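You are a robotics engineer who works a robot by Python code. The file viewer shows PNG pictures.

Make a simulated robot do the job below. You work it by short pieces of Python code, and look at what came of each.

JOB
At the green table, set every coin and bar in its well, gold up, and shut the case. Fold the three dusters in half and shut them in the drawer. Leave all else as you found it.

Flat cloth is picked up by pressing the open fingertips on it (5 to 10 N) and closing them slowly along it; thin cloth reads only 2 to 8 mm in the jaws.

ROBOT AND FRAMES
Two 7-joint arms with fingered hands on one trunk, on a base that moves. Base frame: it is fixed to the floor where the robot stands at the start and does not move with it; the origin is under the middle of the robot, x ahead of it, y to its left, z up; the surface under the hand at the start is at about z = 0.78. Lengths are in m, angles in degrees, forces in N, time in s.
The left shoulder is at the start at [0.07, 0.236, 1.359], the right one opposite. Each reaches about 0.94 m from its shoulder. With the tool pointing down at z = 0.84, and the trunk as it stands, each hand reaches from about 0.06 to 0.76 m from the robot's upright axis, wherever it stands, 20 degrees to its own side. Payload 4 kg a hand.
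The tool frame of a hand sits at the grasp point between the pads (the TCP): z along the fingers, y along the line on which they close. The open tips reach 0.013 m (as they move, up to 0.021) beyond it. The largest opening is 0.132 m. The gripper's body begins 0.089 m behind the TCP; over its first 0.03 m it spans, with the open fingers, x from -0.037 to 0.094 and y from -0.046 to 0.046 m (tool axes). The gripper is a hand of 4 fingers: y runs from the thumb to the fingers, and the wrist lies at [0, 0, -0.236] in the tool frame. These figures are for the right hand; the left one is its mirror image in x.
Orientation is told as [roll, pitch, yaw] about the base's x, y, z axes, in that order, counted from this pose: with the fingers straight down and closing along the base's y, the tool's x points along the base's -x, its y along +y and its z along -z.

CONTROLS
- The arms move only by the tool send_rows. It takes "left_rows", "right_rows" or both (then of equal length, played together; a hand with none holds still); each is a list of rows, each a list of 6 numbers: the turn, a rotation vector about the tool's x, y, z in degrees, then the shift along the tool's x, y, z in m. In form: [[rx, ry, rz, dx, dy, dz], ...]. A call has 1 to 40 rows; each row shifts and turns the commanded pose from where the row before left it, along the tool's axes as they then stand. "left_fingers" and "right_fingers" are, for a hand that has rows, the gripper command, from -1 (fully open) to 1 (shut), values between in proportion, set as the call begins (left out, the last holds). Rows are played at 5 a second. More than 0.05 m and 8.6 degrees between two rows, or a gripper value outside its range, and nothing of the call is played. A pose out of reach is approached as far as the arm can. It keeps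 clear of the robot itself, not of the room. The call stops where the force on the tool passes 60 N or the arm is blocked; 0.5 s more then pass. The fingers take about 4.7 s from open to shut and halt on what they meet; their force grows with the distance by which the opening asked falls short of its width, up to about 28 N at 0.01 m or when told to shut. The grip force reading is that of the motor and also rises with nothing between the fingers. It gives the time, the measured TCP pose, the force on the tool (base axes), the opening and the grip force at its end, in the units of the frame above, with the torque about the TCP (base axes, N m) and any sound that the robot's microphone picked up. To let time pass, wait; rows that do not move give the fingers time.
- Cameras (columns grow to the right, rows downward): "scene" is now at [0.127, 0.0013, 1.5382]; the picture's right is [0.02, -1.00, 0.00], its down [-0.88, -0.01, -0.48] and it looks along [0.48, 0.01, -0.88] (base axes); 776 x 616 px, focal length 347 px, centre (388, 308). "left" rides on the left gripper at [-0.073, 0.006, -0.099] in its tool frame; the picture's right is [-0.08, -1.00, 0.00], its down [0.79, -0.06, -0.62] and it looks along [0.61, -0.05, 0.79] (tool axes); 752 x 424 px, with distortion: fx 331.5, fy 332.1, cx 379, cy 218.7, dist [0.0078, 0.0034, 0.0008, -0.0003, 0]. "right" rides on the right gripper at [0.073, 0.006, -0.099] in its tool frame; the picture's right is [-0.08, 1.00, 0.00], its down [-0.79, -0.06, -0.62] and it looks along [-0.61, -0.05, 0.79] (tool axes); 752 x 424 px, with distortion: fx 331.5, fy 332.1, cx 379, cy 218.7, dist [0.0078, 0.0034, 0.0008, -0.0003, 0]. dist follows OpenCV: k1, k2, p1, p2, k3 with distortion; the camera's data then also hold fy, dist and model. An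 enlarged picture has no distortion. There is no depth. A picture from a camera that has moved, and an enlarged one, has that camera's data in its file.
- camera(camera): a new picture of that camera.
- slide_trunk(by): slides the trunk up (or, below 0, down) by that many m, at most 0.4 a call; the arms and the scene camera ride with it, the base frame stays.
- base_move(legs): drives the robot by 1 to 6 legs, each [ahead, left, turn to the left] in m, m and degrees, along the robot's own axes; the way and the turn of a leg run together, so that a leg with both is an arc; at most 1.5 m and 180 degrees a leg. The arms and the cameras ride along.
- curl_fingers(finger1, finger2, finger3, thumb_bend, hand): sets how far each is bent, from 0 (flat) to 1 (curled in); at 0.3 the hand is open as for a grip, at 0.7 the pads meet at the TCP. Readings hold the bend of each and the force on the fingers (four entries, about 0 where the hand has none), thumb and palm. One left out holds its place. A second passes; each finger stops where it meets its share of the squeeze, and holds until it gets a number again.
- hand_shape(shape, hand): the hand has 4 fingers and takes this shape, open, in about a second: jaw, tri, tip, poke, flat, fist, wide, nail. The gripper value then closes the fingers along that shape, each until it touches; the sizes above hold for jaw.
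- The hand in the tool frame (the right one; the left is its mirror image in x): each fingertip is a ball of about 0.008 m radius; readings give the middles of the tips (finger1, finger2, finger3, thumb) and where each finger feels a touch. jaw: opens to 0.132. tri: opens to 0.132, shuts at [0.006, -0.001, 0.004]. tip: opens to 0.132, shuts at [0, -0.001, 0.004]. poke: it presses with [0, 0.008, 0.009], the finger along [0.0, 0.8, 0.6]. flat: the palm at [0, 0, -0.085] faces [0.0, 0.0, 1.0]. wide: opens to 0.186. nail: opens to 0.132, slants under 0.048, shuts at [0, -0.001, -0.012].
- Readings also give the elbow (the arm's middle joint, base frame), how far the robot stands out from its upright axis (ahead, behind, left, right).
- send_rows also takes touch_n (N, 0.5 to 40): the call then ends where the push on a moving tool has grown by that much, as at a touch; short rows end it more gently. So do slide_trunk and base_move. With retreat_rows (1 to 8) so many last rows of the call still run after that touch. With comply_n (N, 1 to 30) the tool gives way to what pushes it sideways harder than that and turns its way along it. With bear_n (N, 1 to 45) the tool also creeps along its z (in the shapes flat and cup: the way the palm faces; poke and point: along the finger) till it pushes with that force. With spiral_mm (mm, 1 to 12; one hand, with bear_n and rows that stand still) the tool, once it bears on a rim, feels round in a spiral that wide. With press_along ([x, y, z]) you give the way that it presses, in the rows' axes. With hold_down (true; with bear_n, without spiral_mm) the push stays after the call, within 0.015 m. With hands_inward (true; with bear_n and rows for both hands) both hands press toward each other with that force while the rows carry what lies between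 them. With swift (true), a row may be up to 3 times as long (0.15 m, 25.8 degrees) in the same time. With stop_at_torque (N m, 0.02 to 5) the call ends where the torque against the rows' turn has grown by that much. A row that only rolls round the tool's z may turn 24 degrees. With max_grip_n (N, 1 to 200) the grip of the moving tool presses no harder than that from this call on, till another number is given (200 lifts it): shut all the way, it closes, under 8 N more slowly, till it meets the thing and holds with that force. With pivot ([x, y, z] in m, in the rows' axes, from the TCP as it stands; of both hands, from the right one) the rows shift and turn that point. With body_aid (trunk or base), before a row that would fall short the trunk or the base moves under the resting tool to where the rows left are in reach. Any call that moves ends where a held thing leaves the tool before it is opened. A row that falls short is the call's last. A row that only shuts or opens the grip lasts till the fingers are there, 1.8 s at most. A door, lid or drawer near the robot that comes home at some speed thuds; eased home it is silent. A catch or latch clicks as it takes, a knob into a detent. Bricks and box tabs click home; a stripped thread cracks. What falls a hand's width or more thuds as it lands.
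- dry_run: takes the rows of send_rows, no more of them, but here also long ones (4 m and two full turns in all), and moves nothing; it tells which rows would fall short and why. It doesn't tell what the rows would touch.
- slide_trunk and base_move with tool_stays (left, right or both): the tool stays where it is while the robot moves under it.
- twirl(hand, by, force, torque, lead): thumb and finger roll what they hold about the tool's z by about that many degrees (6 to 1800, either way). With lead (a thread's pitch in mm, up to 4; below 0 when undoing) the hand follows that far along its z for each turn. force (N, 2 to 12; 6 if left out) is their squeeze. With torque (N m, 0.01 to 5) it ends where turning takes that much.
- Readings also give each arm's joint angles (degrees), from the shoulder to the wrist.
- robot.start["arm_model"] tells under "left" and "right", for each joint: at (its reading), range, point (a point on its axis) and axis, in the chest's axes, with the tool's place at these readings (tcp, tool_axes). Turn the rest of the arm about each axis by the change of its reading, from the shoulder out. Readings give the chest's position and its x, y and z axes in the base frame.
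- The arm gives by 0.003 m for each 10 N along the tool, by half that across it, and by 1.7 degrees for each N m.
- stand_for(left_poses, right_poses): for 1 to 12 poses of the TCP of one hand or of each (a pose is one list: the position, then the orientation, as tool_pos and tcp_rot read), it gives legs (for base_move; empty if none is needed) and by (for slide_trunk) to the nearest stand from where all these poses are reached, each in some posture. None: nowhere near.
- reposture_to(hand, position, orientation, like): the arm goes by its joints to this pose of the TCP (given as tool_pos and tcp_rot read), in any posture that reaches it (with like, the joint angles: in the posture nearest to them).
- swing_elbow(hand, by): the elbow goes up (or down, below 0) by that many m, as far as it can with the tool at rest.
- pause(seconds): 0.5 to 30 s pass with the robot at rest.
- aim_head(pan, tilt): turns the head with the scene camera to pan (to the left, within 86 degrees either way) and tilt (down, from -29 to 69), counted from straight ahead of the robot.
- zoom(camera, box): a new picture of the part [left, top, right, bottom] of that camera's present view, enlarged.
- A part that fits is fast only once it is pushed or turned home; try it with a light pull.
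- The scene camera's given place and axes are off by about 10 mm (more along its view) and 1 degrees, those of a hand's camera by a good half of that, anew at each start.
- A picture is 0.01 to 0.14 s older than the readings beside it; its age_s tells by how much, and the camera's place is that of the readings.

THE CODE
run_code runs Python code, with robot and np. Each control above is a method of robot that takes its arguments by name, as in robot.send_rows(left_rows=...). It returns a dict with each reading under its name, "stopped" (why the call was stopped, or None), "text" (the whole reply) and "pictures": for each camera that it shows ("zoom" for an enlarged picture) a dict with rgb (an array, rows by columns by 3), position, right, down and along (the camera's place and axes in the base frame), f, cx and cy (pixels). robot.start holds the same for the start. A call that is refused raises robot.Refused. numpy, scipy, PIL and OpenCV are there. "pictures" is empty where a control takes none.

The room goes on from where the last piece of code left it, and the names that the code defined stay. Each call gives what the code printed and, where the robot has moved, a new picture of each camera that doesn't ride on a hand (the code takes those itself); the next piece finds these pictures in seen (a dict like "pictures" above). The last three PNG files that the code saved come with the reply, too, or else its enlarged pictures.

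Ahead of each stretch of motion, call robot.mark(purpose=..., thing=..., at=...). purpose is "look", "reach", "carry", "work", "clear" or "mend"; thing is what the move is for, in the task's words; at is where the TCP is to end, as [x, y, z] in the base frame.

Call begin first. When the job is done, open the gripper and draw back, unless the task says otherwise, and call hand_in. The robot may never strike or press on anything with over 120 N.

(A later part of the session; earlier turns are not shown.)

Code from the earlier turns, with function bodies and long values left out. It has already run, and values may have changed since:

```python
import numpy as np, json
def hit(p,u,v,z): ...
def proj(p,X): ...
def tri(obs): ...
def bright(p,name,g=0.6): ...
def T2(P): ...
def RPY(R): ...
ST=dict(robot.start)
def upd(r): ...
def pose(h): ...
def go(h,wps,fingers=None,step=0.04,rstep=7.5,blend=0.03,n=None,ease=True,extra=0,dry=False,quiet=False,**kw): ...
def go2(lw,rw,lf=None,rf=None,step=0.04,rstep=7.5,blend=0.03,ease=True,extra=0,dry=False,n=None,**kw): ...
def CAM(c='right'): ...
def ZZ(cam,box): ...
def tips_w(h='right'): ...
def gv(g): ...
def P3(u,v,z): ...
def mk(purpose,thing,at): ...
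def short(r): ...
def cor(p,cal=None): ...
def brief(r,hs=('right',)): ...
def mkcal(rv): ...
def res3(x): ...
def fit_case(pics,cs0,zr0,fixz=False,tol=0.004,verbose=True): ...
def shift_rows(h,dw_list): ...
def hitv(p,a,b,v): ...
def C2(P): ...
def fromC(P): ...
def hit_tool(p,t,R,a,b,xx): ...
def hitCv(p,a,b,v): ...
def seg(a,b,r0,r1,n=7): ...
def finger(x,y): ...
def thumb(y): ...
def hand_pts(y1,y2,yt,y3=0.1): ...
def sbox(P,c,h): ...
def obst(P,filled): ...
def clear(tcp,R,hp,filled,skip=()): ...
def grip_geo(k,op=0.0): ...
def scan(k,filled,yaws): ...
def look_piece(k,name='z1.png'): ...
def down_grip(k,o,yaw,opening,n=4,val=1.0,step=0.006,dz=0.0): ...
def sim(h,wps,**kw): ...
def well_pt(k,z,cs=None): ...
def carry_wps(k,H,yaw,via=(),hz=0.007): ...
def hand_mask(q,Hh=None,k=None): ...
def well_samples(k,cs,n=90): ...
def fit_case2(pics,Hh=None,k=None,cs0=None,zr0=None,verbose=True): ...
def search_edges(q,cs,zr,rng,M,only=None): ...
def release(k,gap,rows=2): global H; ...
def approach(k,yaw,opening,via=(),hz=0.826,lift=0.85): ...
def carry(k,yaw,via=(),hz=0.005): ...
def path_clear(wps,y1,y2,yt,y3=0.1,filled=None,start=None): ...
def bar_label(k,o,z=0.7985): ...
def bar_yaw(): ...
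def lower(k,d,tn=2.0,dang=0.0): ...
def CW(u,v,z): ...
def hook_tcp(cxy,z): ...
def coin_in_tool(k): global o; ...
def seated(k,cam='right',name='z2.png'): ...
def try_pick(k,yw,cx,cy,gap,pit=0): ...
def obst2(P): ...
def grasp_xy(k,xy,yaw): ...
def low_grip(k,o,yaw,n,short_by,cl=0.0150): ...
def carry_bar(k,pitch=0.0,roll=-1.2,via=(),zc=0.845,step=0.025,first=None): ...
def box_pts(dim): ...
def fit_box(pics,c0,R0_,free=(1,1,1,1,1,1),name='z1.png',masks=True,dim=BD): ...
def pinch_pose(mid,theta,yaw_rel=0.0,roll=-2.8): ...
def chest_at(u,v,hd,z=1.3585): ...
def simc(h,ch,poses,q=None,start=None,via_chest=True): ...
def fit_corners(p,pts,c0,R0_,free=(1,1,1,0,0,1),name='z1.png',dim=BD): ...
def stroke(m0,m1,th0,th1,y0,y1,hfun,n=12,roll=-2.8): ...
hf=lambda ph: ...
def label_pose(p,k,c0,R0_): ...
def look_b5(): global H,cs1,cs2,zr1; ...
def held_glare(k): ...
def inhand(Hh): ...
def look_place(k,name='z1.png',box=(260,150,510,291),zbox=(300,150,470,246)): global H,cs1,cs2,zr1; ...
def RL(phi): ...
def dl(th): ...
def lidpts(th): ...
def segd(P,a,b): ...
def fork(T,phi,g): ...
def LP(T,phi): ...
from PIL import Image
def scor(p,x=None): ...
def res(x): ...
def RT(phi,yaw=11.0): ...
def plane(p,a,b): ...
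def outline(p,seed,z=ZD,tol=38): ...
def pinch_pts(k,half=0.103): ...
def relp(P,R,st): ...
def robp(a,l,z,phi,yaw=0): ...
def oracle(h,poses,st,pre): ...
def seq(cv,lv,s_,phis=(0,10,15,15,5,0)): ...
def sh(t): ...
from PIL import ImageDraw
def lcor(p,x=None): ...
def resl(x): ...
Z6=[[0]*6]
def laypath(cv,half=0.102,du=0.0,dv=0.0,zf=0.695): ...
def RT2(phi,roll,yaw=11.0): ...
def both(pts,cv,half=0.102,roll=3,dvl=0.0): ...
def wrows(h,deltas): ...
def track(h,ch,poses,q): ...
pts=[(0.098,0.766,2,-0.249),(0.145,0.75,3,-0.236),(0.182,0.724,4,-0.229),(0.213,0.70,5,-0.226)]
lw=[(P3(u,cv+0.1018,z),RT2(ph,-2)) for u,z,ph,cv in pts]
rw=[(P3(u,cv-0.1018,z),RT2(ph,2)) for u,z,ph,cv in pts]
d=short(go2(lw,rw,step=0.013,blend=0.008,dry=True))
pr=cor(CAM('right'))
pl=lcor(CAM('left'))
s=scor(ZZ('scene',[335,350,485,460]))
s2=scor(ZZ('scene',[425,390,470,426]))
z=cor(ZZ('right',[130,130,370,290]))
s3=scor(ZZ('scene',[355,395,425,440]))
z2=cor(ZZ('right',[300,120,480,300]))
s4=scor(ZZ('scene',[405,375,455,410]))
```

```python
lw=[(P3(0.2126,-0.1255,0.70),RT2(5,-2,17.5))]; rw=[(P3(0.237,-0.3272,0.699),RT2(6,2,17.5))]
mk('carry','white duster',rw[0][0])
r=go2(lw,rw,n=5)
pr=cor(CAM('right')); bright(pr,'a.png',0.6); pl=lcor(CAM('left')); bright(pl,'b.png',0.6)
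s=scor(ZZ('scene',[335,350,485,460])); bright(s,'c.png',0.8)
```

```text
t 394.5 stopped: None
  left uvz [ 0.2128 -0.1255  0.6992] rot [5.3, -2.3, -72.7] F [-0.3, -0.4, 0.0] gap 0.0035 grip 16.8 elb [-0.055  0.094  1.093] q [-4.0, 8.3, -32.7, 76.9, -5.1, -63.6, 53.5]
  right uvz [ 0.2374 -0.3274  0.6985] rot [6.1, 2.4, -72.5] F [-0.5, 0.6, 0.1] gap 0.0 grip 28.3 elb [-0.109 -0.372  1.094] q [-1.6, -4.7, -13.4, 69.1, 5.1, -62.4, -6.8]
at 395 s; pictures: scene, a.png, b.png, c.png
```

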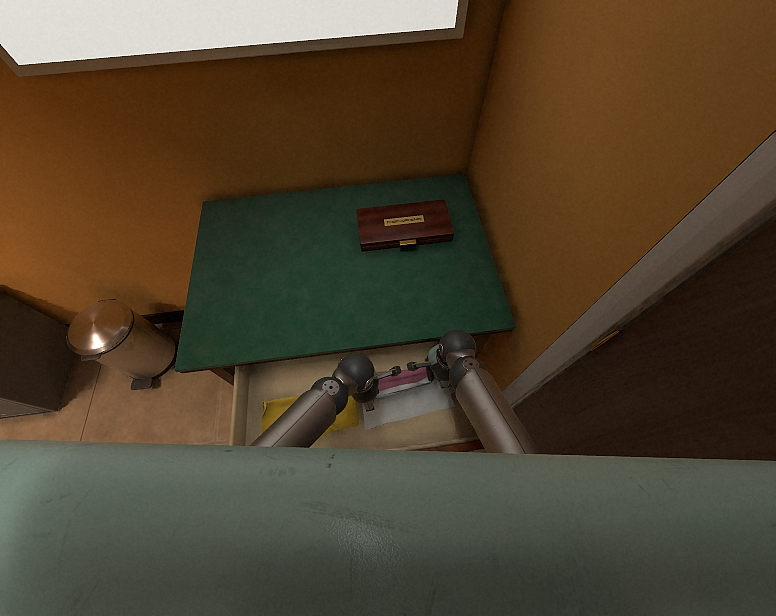

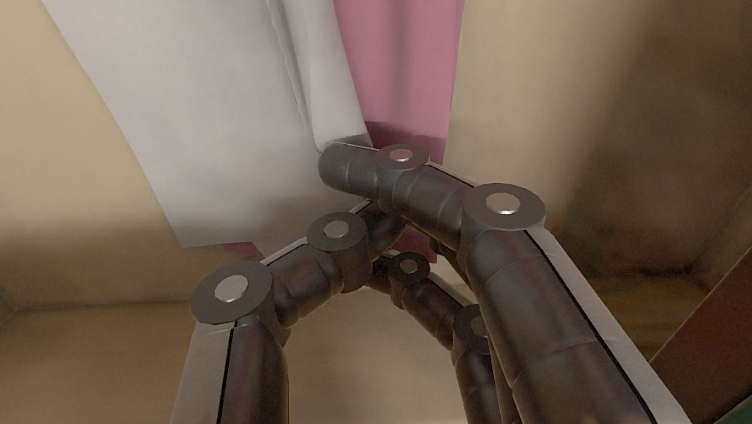

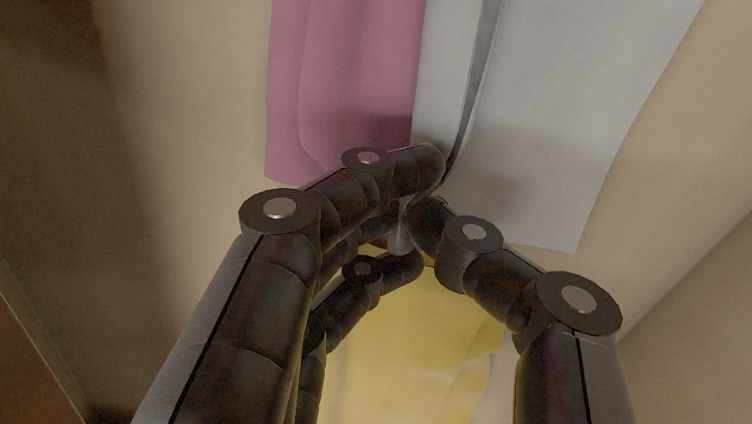

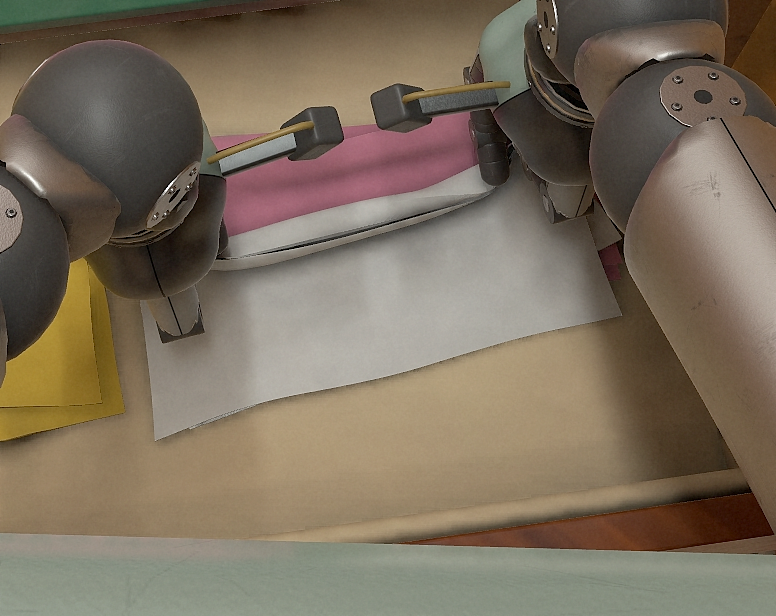

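```python
mk('mend','white duster',pose('right')[0])
r=robot.send_rows(right_rows=Z6,right_fingers=gv(0.04)); upd(r); brief(r,('left','right'))
pr=cor(CAM('right')); bright(pr,'a.png',0.6)
z=cor(ZZ('right',[220,60,500,300])); bright(z,'b.png',0.7)
s=scor(ZZ('scene',[390,360,480,430])); bright(s,'c.png',0.8)
print(np.round([T2(t) for t in tips_w('right')],4))
```

```text
t 395.7 stopped: None
  left uvz [ 0.2127 -0.1254  0.6992] rot [5.3, -2.3, -72.7] F [-0.3, -0.1, 0.0] gap 0.0035 grip 17.1 elb [-0.055  0.094  1.093] q [-4.0, 8.3, -32.8, 76.9, -5.1, -63.6, 53.5]
  right uvz [ 0.2373 -0.3274  0.6989] rot [6.2, 2.3, -72.5] F [-0.4, 0.4, 0.1] gap 0.0393 grip 0.1 elb [-0.109 -0.372  1.094] q [-1.7, -4.7, -13.5, 69.2, 5.1, -62.4, -6.8]
[[ 0.2627 -0.301   0.6976]
 [ 0.2651 -0.3246  0.6966]
 [ 0.2679 -0.3475  0.6948]
 [ 0.2083 -0.331   0.6915]]
at 396 s; pictures: scene, a.png, b.png, c.png
```

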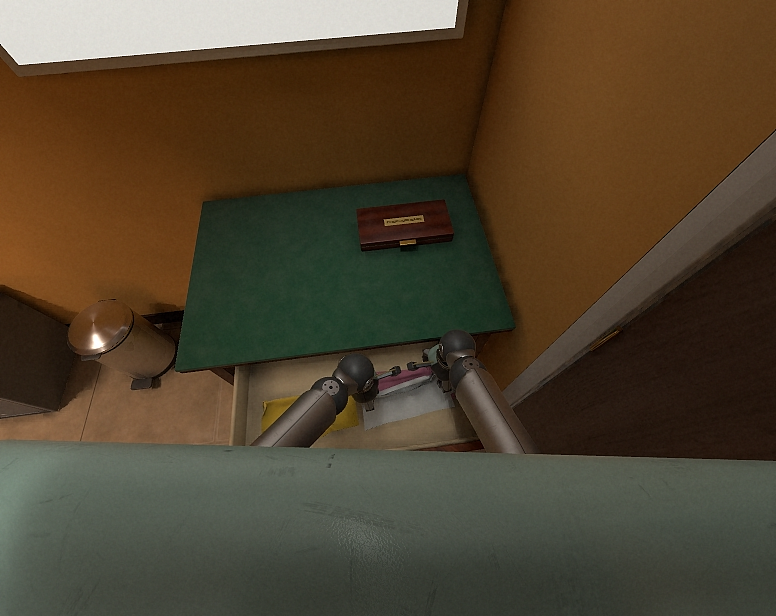

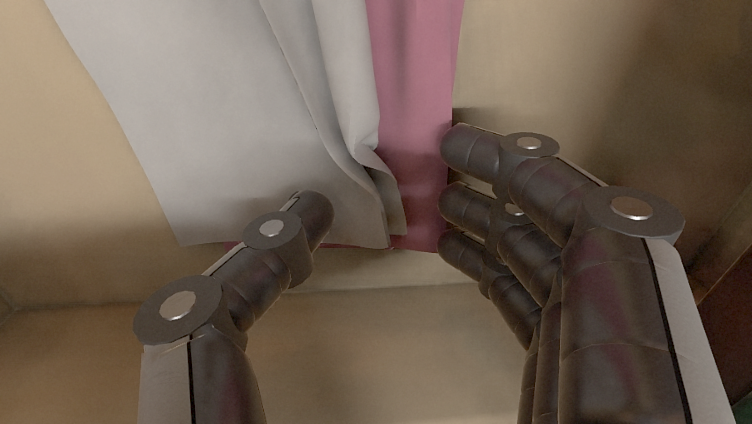

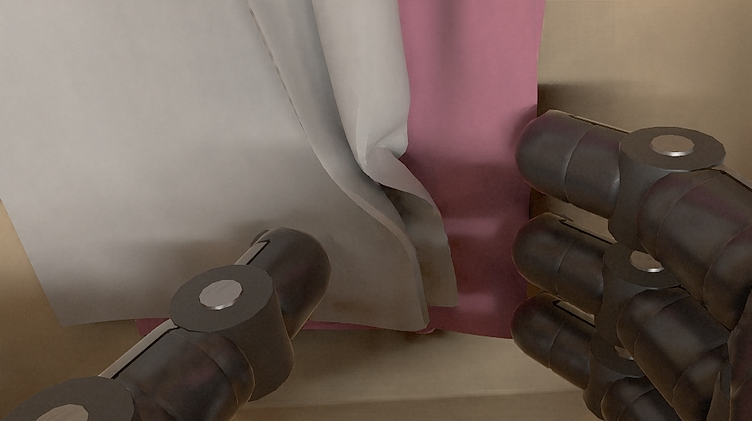

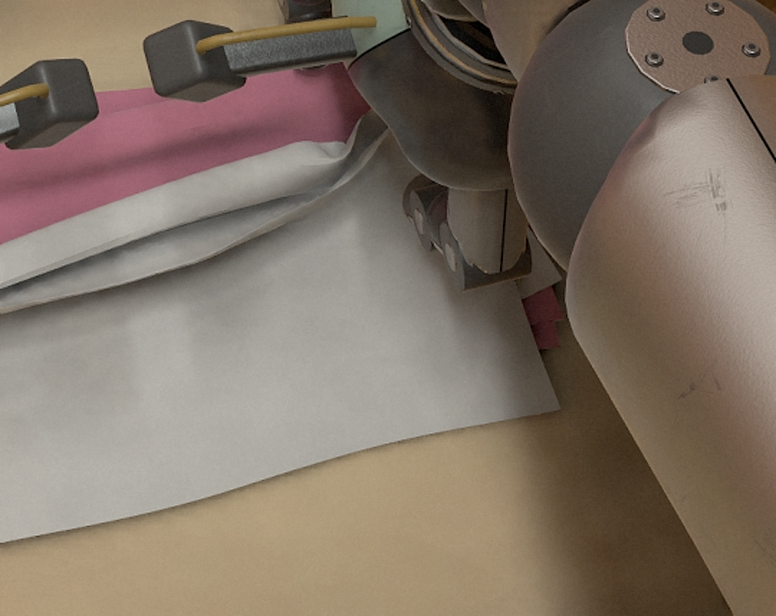

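```python
ZB=z; SB=s; PB=pr
print('kink',[np.round(T2(x),4) if i==0 else x for i,x in enumerate(tri([(ZB,408,152),(SB,345,150)]))])
print('corners',np.round(T2(hit(SB,559,410,0.671)),4),np.round(T2(hit(SB,562,280,0.676)),4),'hand',np.round(T2(hit(ZB,62,325,0.671)),4))
for z_ in (0.68,0.69,0.70):
    print(z_,'near crest hand',[np.round(T2(hit(ZB,a,b,z_))[:2],3).tolist() for a,b in [(250,0),(300,115),(338,180),(400,235),(428,325)]])
    print(z_,'near crest scene',[np.round(T2(hit(SB,a,b,z_))[:2],3).tolist() for a,b in [(100,288),(200,262),(280,225),(330,195),(385,135)]])
    print(z_,'far roll hand',[np.round(T2(hit(ZB,a,b,z_))[:2],3).tolist() for a,b in [(313,0),(398,0),(345,125),(410,110),(456,305)]])
    print(z_,'far roll scene',[np.round(T2(hit(SB,a,b,z_))[:2],3).tolist() for a,b in [(200,215),(200,175),(300,185),(300,142)]])
print(T2(ZB['position']))
```

```text
kink [array([ 0.2353, -0.3104,  0.6691]), [0.0018, 0.0018]]
corners [ 0.1421 -0.3599  0.671 ] [ 0.1808 -0.3687  0.676 ] hand [ 0.1442 -0.3598  0.671 ]
0.68 near crest hand [[0.205, -0.277], [0.213, -0.298], [0.22, -0.313], [0.234, -0.328], [0.243, -0.357]]
0.68 near crest scene [[0.197, -0.223], [0.201, -0.255], [0.209, -0.283], [0.217, -0.3], [0.234, -0.322]]
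0.68 far roll hand [[0.217, -0.276], [0.233, -0.276], [0.222, -0.301], [0.236, -0.297], [0.25, -0.35]]
0.68 far roll scene [[0.216, -0.258], [0.229, -0.26], [0.221, -0.291], [0.235, -0.294]]
0.69 near crest hand [[0.206, -0.275], [0.213, -0.295], [0.22, -0.309], [0.233, -0.322], [0.241, -0.349]]
0.69 near crest scene [[0.194, -0.222], [0.198, -0.255], [0.206, -0.282], [0.214, -0.299], [0.231, -0.32]]
0.69 far roll hand [[0.217, -0.275], [0.232, -0.274], [0.222, -0.297], [0.235, -0.294], [0.248, -0.342]]
0.69 far roll scene [[0.213, -0.257], [0.226, -0.259], [0.218, -0.29], [0.232, -0.293]]
0.7 near crest hand [[0.208, -0.273], [0.214, -0.291], [0.22, -0.304], [0.232, -0.316], [0.239, -0.34]]
0.7 near crest scene [[0.192, -0.222], [0.196, -0.254], [0.204, -0.28], [0.211, -0.298], [0.228, -0.318]]
0.7 far roll hand [[0.218, -0.273], [0.231, -0.273], [0.222, -0.293], [0.233, -0.29], [0.245, -0.335]]
0.7 far roll scene [[0.21, -0.256], [0.223, -0.258], [0.216, -0.289], [0.229, -0.291]]
[ 0.222  -0.255   0.8004]
at 396 s; pictures: none, as the robot has not moved
```

```python
Lk=(P3(0.2126,-0.1245,0.70),RT2(3,-12,17.5))
lw=[(P3(0.2126,-0.125,0.70),RT2(4,-8,17.5)),Lk]
rw=[(P3(0.234,-0.325,0.712),RT2(5,3,19)),(P3(0.2115,-0.301,0.712),RT2(3,3,27))]
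print(short(go2(lw,rw,dry=True)))
r=go2(lw[:1],rw[:1],n=2)
r=go2(lw[1:],rw[1:],rf=gv(0.017),n=4)
pr=cor(CAM('right')); z=cor(ZZ('right',[220,60,500,300])); bright(z,'b.png',0.7)
s=scor(ZZ('scene',[370,350,490,440])); bright(s,'c.png',0.8)
im=Image.fromarray((255*(z['rgb']/255.)**0.7).astype(np.uint8)); dr=ImageDraw.Draw(im)
for t in tips_w('right'):
    q=proj(z,t-[0,0,0.021]); dr.ellipse([q[0]-4,q[1]-4,q[0]+4,q[1]+4],outline=(0,255,255))
im.save('b.png'); print(np.round([T2(t) for t in tips_w('right')],4))
```

```text
every row is in reach
t 396.6 stopped: None
  left uvz [ 0.2125 -0.1253  0.6997] rot [3.7, -7.7, -72.6] F [-0.2, 0.3, 0.0] gap 0.0032 grip 17.0 elb [-0.07   0.09   1.093] q [-6.7, 6.6, -24.2, 77.7, -13.3, -60.3, 52.6]
  right uvz [ 0.234  -0.3252  0.7118] rot [5.1, 2.6, -71.2] F [-0.2, 0.0, -0.1] gap 0.0393 grip 0.0 elb [-0.114 -0.373  1.094] q [-2.4, -4.4, -14.0, 72.4, 4.8, -65.9, -7.4]
t 398.0 stopped: None
  left uvz [ 0.2127 -0.1233  0.701 ] rot [3.2, -12.2, -72.5] F [-0.3, 0.0, -0.3] gap 0.0032 grip 16.7 elb [-0.08   0.088  1.093] q [-8.5, 5.5, -17.9, 78.1, -20.1, -57.0, 52.4]
  right uvz [ 0.2122 -0.301   0.7122] rot [3.1, 3.1, -62.7] F [-0.3, -0.1, 0.1] gap 0.0175 grip 0.0 elb [-0.123 -0.374  1.093] q [-3.7, -3.5, -17.8, 73.7, 2.6, -68.6, -10.1]
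[[ 0.2201 -0.2743  0.7092]
 [ 0.2272 -0.2968  0.7089]
 [ 0.2331 -0.3189  0.7067]
 [ 0.1982 -0.3047  0.7089]]
at 398 s; pictures: scene, c.png, b.png
```

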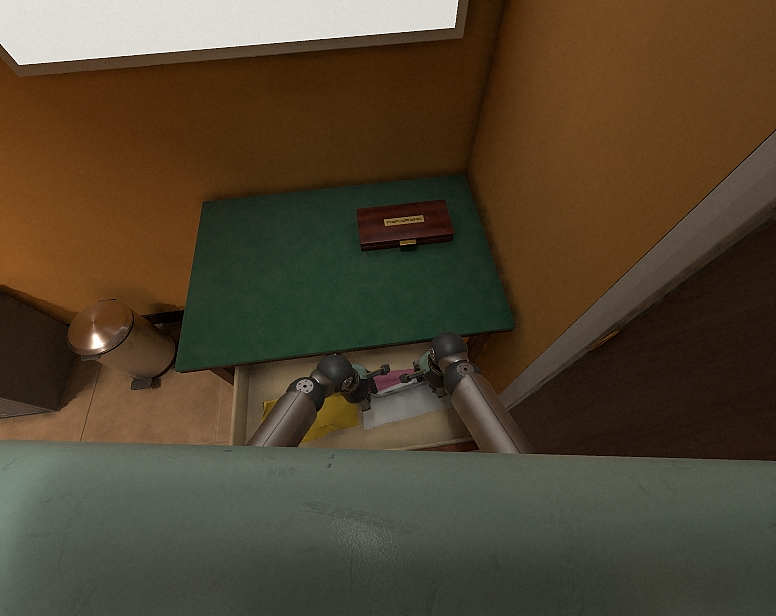

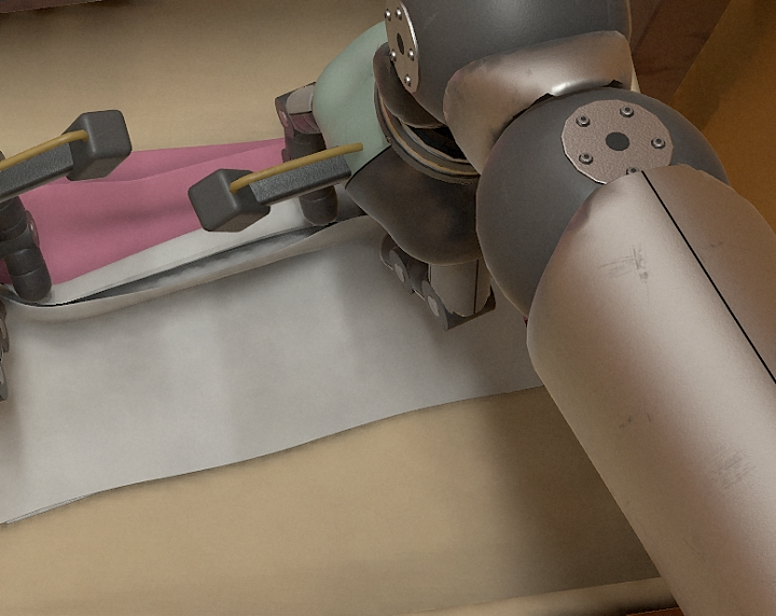

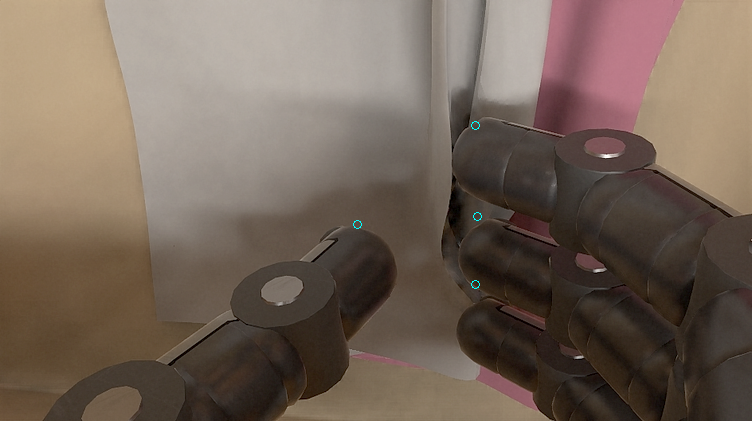

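```python
r=go('right',[(P3(0.2152,-0.300,0.706),RT2(3,3,27)),(P3(0.2152,-0.300,0.6905),RT2(3,3,27))],n=4,blend=0.003)
z=cor(ZZ('right',[220,60,500,300])); bright(z,'a.png',0.7)
r=robot.send_rows(right_rows=Z6*2,right_fingers=1.0,max_grip_n=12); upd(r); brief(r,('right',)); print(ST['right_fingertips'])
z=cor(ZZ('right',[220,60,500,300])); bright(z,'b.png',0.7)
s=scor(ZZ('scene',[370,350,490,440])); bright(s,'c.png',0.8)
```

```text
t 399.3 stopped: None
  right uvz [ 0.2149 -0.2993  0.6909] rot [3.0, 3.2, -63.1] F [-0.2, 0.3, 0.2] gap 0.0175 grip 0.1 elb [-0.109 -0.372  1.094] q [-1.6, -4.3, -17.4, 67.6, 2.5, -64.7, -9.8]
t 401.2 stopped: None
  right uvz [ 0.2145 -0.2993  0.6908] rot [3.0, 3.2, -63.2] F [-0.5, 1.5, 0.7] gap 0.0 grip 12.4 elb [-0.109 -0.372  1.094] q [-1.6, -4.3, -17.4, 67.6, 2.6, -64.7, -9.8]
[[0.0226, -0.0013, 0.0043], [0.0001, 0.0081, 0.0073], [-0.0231, -0.0054, 0.002], [-0.0002, -0.0082, 0.0041]]
at 401 s; pictures: scene, a.png, b.png, c.png
```

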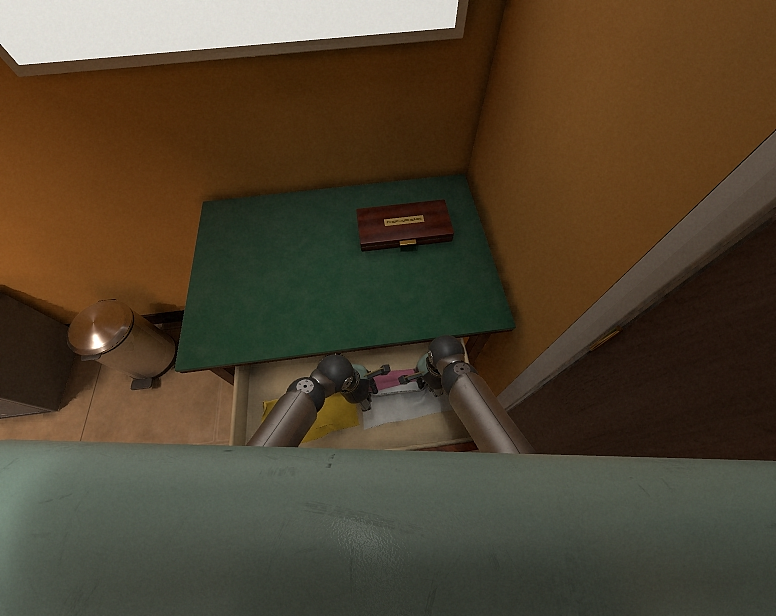

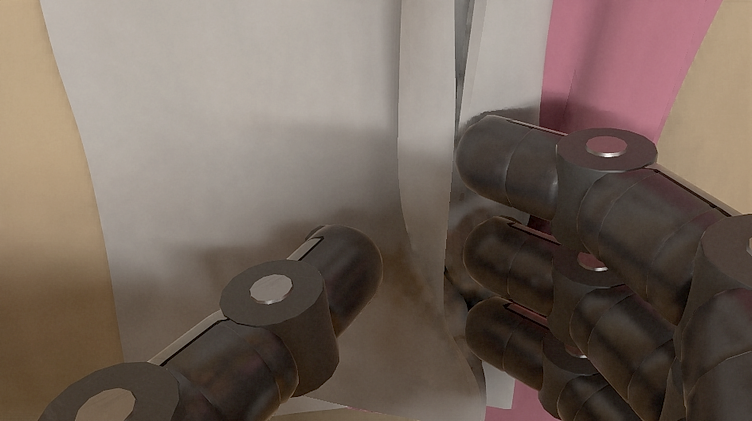

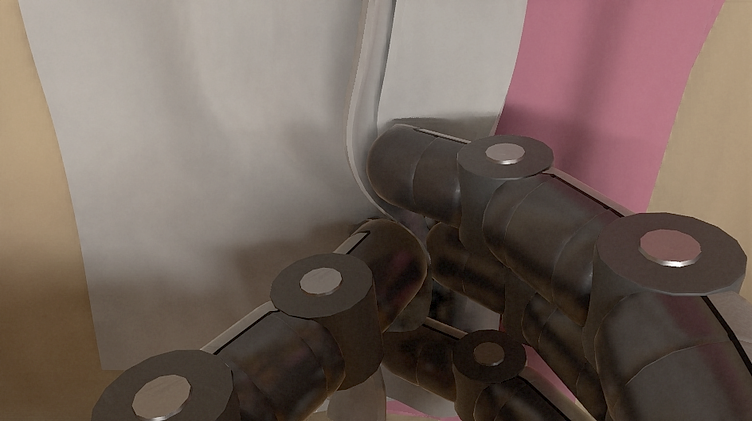

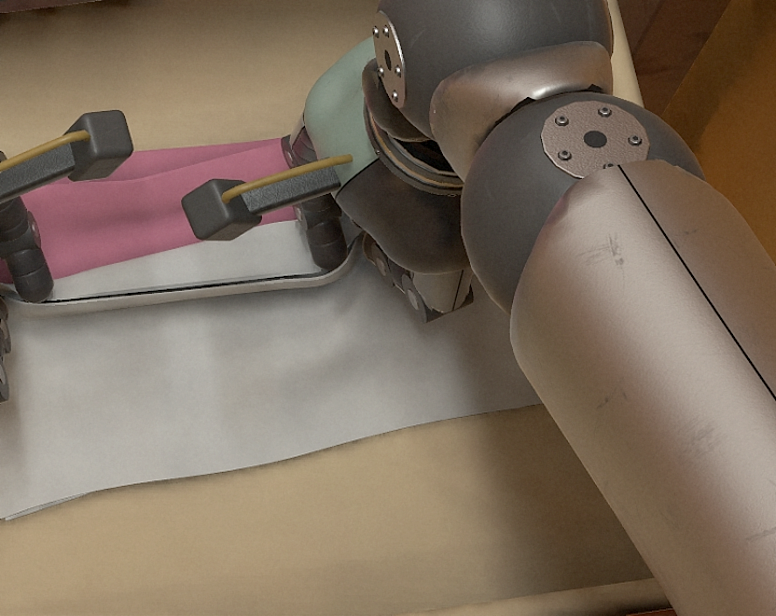

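```python
rw=[(P3(0.222,-0.2985,0.699),RT2(7,3,26)),(P3(0.249,-0.294,0.701),RT2(19,3,24))]
print(short(go('right',rw,dry=True)))
r=go('right',rw,n=7,blend=0.004); brief(r,('left',))
pr=cor(CAM('right')); bright(pr,'a.png',0.7); pl=lcor(CAM('left')); bright(pl,'b.png',0.6)
s=scor(ZZ('scene',[350,350,490,450])); bright(s,'c.png',0.8)
```

```text
every row is in reach
t 403.0 stopped: None
  right uvz [ 0.249  -0.2939  0.7008] rot [18.8, 2.7, -66.0] F [-1.0, 0.9, 0.2] gap 0.0 grip 11.8 elb [-0.139 -0.364  1.094] q [-6.8, -5.2, -14.0, 72.2, 1.6, -48.6, -10.5]
t 403.0 stopped: None
  left uvz [ 0.2127 -0.1239  0.7008] rot [3.2, -12.2, -72.5] F [0.4, -1.1, -0.2] gap 0.0032 grip 16.6 elb [-0.08   0.088  1.093] q [-8.5, 5.4, -17.9, 78.1, -20.1, -57.1, 52.4]
at 403 s; pictures: scene, a.png, b.png, c.png
```

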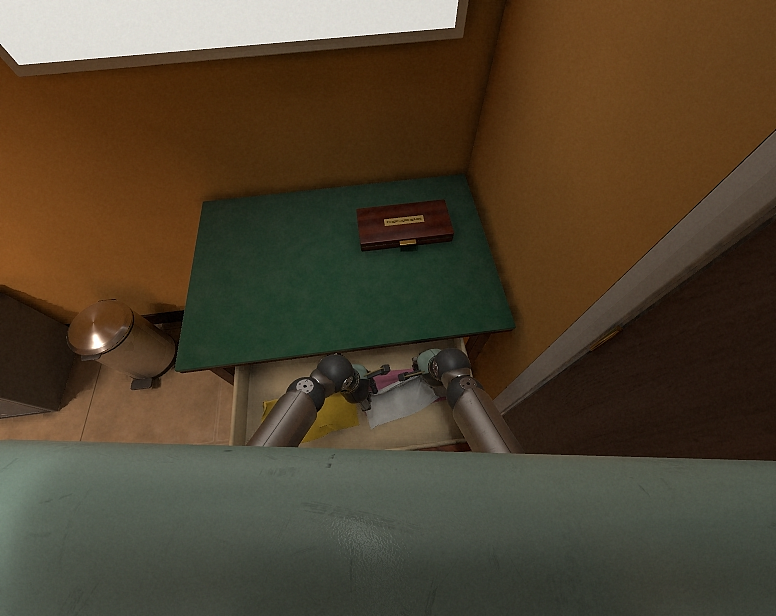

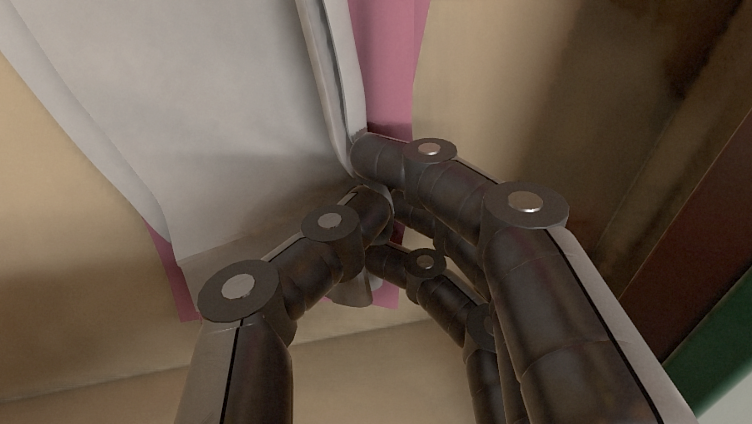

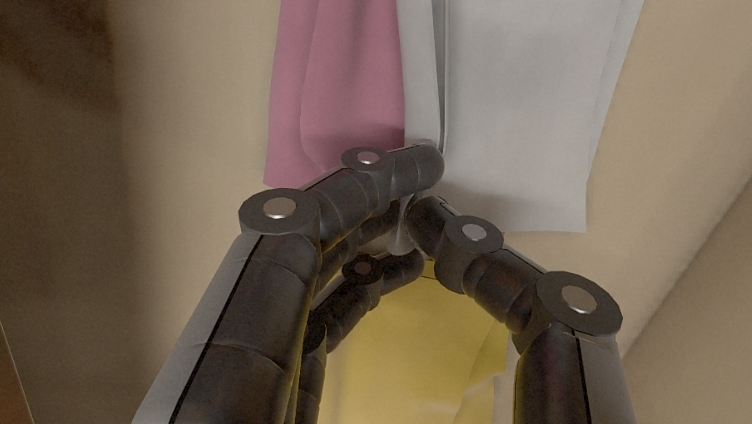

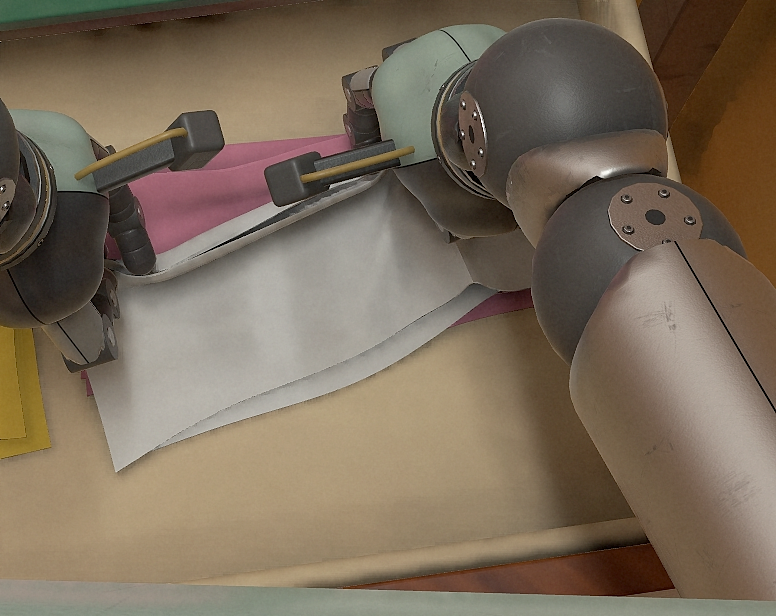

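```python
mk('clear','white duster',P3(0.225,-0.294,0.76))
lw=[(P3(0.2127,-0.124,0.703),RT2(6,-10,17.5))]; rw=[(P3(0.245,-0.294,0.703),RT2(22,3,24))]
r=go2(lw,rw,lf=gv(0.055),rf=gv(0.04),n=4,extra=3); print(ST['left_finger forces'],ST['right_finger forces'])
pr=cor(CAM('right')); bright(pr,'a.png',0.7); pl=lcor(CAM('left')); bright(pl,'b.png',0.6)
s=scor(ZZ('scene',[350,350,490,450])); bright(s,'c.png',0.8)
```

```text
t 404.5 stopped: None
  left uvz [ 0.2128 -0.1238  0.7025] rot [5.7, -9.9, -72.5] F [-0.2, -0.2, -0.1] gap 0.0542 grip 0.1 elb [-0.081  0.096  1.094] q [-8.7, 7.2, -23.3, 79.7, -13.1, -57.3, 52.1]
  right uvz [ 0.2458 -0.294   0.7032] rot [22.0, 3.1, -65.9] F [-0.4, 0.3, 0.0] gap 0.039 grip 0.0 elb [-0.153 -0.363  1.094] q [-9.1, -4.9, -12.9, 74.1, -0.4, -45.2, -10.2]
[0.1, 0.0, 0.0, 0.0, 0.0, 0.0] [0.0, 0.0, 0.0, 0.0, 0.1, 0.0]
at 405 s; pictures: scene, a.png, b.png, c.png
```

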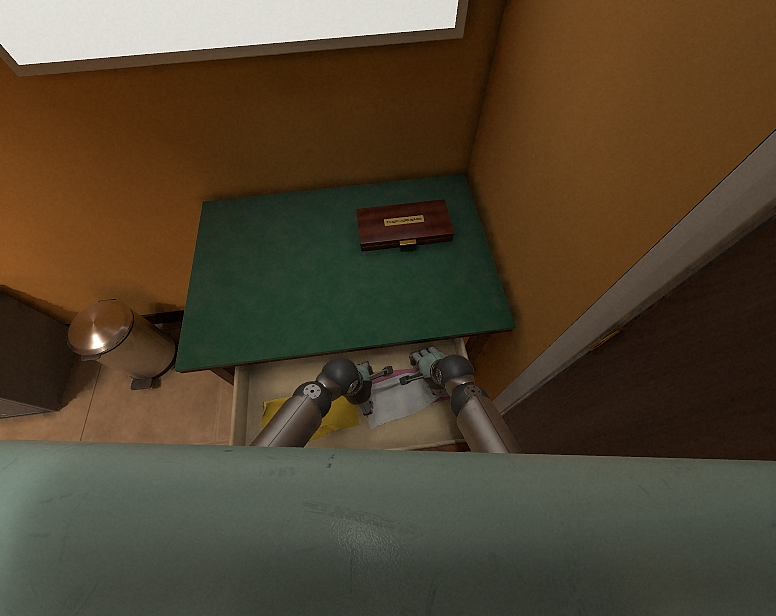

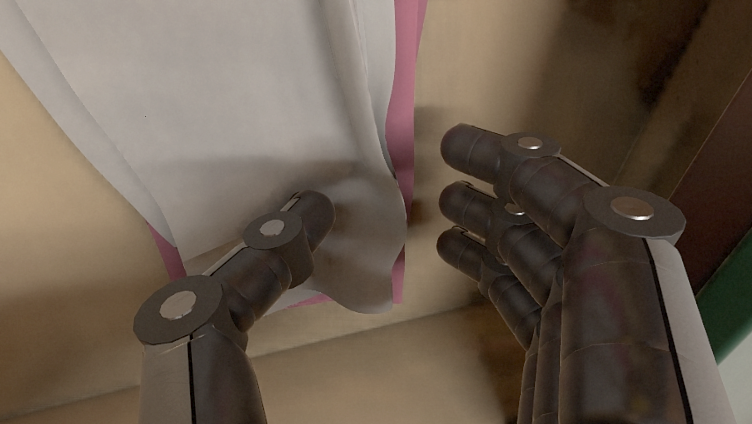

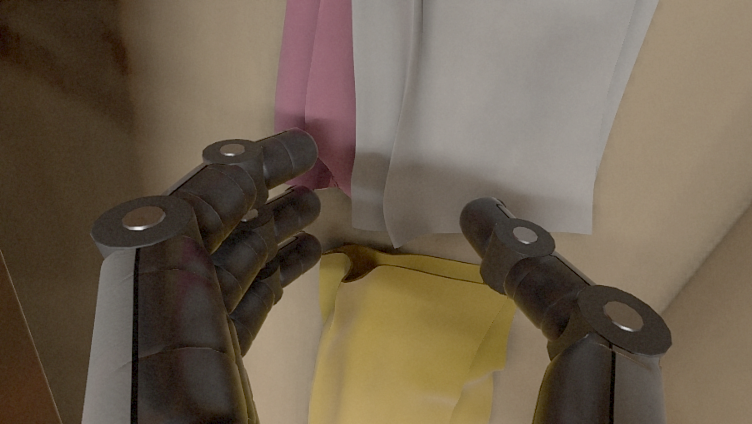

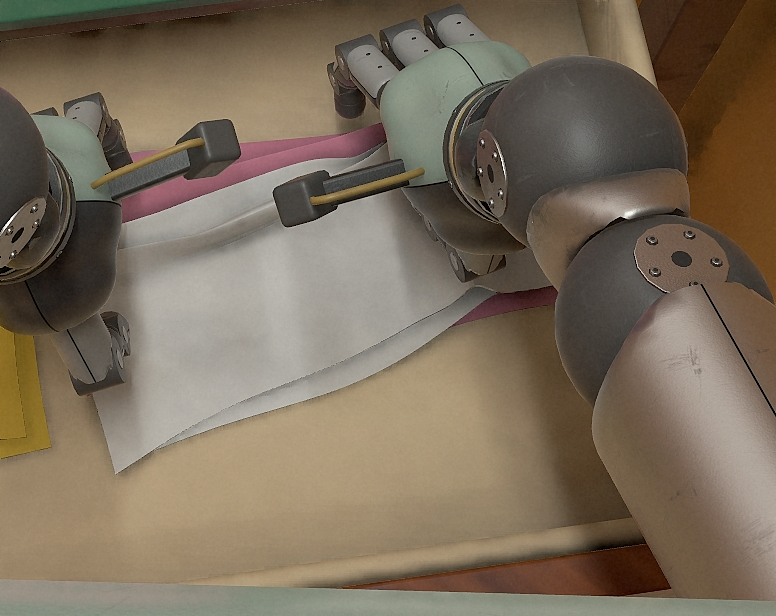

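```python
lw=[(P3(0.208,-0.122,0.735),RT2(8,-7,16)),(P3(0.185,-0.09,0.83),RT2(15,-2,12)),(P3(0.07,0.02,0.845),RT(38)),(P3(-0.03,0.07,0.815),RT(56)),(P3(-0.03,0.07,0.755),RT(62))]
rw=[(P3(0.232,-0.296,0.722),RT2(24,3,23)),(P3(0.205,-0.32,0.80),RT2(24,1,16)),(P3(0.12,-0.39,0.94),RT(30,4))]
d=short(go2(lw,rw,step=0.035,blend=0.012,dry=True)); print(d)
for i in range(1,6): print(sim('left',lw[:i])[:2])
print(sim('right',rw))
ch=chest_at(-0.17,-0.16,2,1.35)
simc('left',ch,[(P3(-0.03,0.07,0.665),RT(62)),(P3(0.15,0.07,0.663),RT(65)),(P3(0.32,0.07,0.662),RT(68))],q=sim('left',lw)[0],start=(P3(-0.03,0.07,0.665),RT(62)),via_chest=False)
```

```text
every row is in reach
(array([-10.,  10., -28.,  88.,  -8., -63.,  52.]), array([-0.088,  0.114,  1.096]))
(array([-12.,  26., -43., 111.,   5., -75.,  54.]), array([-0.086,  0.202,  1.122]))
(array([  -3.,   44., -102.,  113.,   86.,  -43.,   31.]), array([-0.049,  0.282,  1.17 ]))
(array([ -18.,   33., -106.,   80.,  100.,  -20.,   48.]), array([-0.138,  0.241,  1.15 ]))
(array([ -21.,   20., -100.,   47.,   94.,  -18.,   67.]), array([-0.172,  0.17 ,  1.127]))
(array([-41.,   7., -21., 135.,  34., -59., -18.]), array([-0.346, -0.401,  1.161]), 'min v', np.float64(-0.401))
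   q [ -21.   20. -100.   47.   94.  -18.   67.] elb [-0.172  0.169  1.037] minv 0.169 j6min -18.0 j2min 20.0 err 0.0
   q [ -4.  29. -99.  61.  83. -22.  64.] elb [-0.067  0.205  1.033] minv 0.173 j6min -22.0 j2min 21.0 err 0.0
   q [ 10.  29. -93.  53.  66. -22.  72.] elb [0.01  0.19  1.035] minv 0.19 j6min -23.0 j2min 29.0 err 0.0
at 405 s; pictures: scene
```

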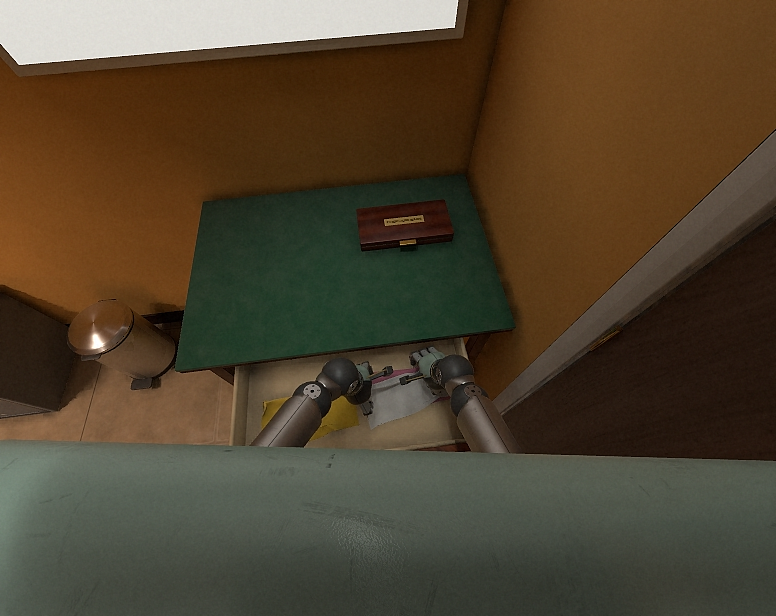

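```python
for yawL in (11,4):
    lw=[(P3(0.208,-0.122,0.735),RT2(6,-10,16)),(P3(0.205,-0.08,0.83),RT2(6,-8,12)),(P3(0.18,0.08,0.85),RT2(12,-4,yawL)),(P3(0.07,0.10,0.84),RT2(35,-3,yawL)),(P3(-0.03,0.09,0.815),RT2(56,-3,yawL)),(P3(-0.03,0.08,0.755),RT2(62,-3,yawL))]
    print(short(go('left',lw,step=0.035,blend=0.012,dry=True)))
    for i in range(1,7): print(sim('left',lw[:i])[:2])
    simc('left',ch,[(P3(-0.03,0.08,0.665),RT2(62,-3,yawL)),(P3(0.15,0.08,0.663),RT2(65,-3,yawL)),(P3(0.32,0.08,0.662),RT2(68,-3,yawL))],q=sim('left',lw)[0],start=(P3(-0.03,0.08,0.665),RT2(62,-3,yawL)),via_chest=False)
rw=[(P3(0.232,-0.296,0.722),RT2(24,3,23)),(P3(0.21,-0.33,0.80),RT2(22,1,16)),(P3(0.19,-0.42,0.94),RT(20,4))]
print(sim('right',rw))
```

```text
every row is in reach
(array([-11.,   8., -22.,  87., -16., -62.,  52.]), array([-0.096,  0.104,  1.096]))
(array([-19.,   2.,  -6., 108., -33., -79.,  50.]), array([-0.143,  0.083,  1.101]))
(array([-28.,  -4.,  24., 117., -54., -72.,  41.]), array([-0.2  ,  0.073,  1.119]))
(array([-63.,   2.,   7., 120.,  -5., -22.,  14.]), array([-0.351,  0.126,  1.252]))
(array([-67.,  -3.,   4.,  96.,   0.,  27.,   7.]), array([-0.371,  0.091,  1.277]))
(array([-55.,  -4.,   4.,  74.,   1.,  43.,   6.]), array([-0.329,  0.082,  1.214]))
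   q [-55.  -4.   4.  74.   1.  43.   6.] elb [-0.329  0.082  1.124] minv 0.082 j6min 43.0 j2min -4.0 err 0.0
   q [-40.  -2.   6.  78.   1.  27.   7.] elb [-0.261  0.084  1.064] minv 0.082 j6min 27.0 j2min -4.0 err 0.0
   q [-19.   1.   6.  67.   1.  20.   7.] elb [-0.146  0.084  1.012] minv 0.084 j6min 20.0 j2min -2.0 err 0.0
every row is in reach
(array([-11.,   8., -22.,  87., -16., -62.,  52.]), array([-0.096,  0.104,  1.096]))
(array([-19.,   2.,  -6., 108., -33., -79.,  50.]), array([-0.143,  0.083,  1.101]))
(array([-25.,  -7.,  29., 116., -62., -73.,  36.]), array([-0.188,  0.056,  1.114]))
(array([-60.,  -5.,  18., 119., -21., -22.,   8.]), array([-0.349,  0.085,  1.241]))
(array([-65.,  -8.,  17.,  95., -21.,  27.,  -4.]), array([-0.367,  0.068,  1.268]))
(array([-54.,  -5.,  14.,  73., -20.,  42.,  -8.]), array([-0.325,  0.081,  1.21 ]))
   q [-54.  -5.  14.  73. -20.  42.  -8.] elb [-0.325  0.081  1.12 ] minv 0.081 j6min 42.0 j2min -5.0 err 0.0
   q [-39.  -4.  16.  77. -18.  26.  -4.] elb [-0.257  0.078  1.06 ] minv 0.078 j6min 26.0 j2min -5.0 err 0.0
   q [-18.   0.  16.  66. -16.  20.  -3.] elb [-0.141  0.085  1.011] minv 0.079 j6min 20.0 j2min -3.0 err 0.0
(array([-21.,  10., -16., 127.,  24., -84.,  -7.]), array([-0.24 , -0.439,  1.109]), 'min v', np.float64(-0.439))
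at 405 s; pictures: scene
```

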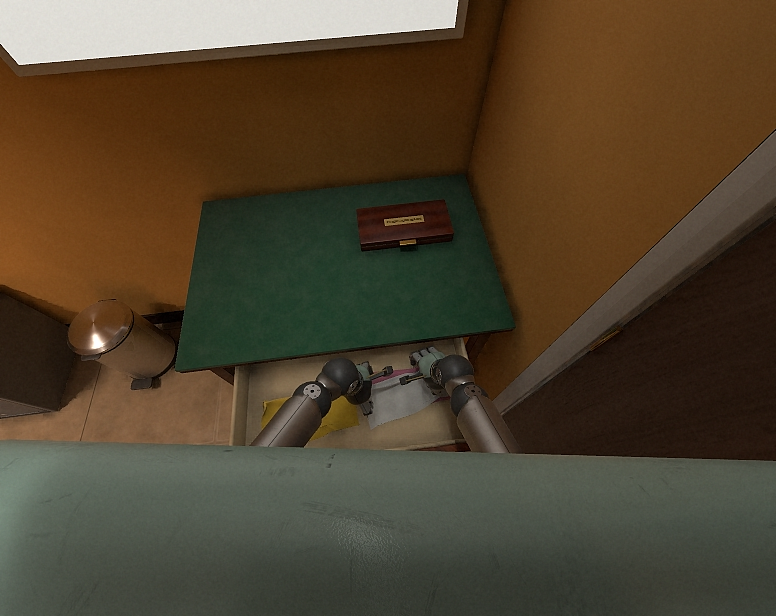

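```python
lw=[(P3(0.208,-0.122,0.735),RT2(6,-10,16)),(P3(0.20,-0.08,0.825),RT2(7,-8,12)),(P3(0.13,0.07,0.84),RT2(22,-3,11))]
rw=[(P3(0.232,-0.296,0.722),RT2(24,3,23)),(P3(0.21,-0.33,0.80),RT2(22,1,16)),(P3(0.19,-0.42,0.94),RT(20,4))]
d=short(go2(lw,rw,step=0.035,blend=0.012,dry=True)); print(d,sim('left',lw))
mk('clear','white duster',rw[-1][0])
if d.startswith('every'): r=go2(lw,rw,step=0.035,blend=0.012)
s=scor(ZZ('scene',[335,345,485,450])); bright(s,'c.png',0.8); SF=s
s2=scor(ZZ('scene',[235,360,385,460])); bright(s2,'b.png',0.8)
pl=lcor(CAM('left')); bright(pl,'a.png',0.7)
```

```text
every row is in reach (array([-45.,  35., -15., 122.,   2., -51.,  46.]), array([-0.214,  0.282,  1.215]), 'min v', np.float64(0.099))
t 407.6 stopped: None
  left uvz [0.1288 0.0691 0.8389] rot [22.3, -2.7, -78.9] F [0.0, 0.0, 0.0] gap 0.0542 grip 0.1 elb [-0.213  0.283  1.216] q [-45.1, 35.6, -16.1, 122.4, 5.0, -50.9, 44.0]
  right uvz [ 0.189  -0.42    0.9396] rot [20.2, 0.0, -86.0] F [-0.4, 0.0, -0.3] gap 0.039 grip 0.1 elb [-0.243 -0.439  1.11 ] q [-22.2, 9.8, -15.2, 127.2, 22.3, -83.2, -6.2]
at 408 s; pictures: scene, c.png, b.png, a.png
```

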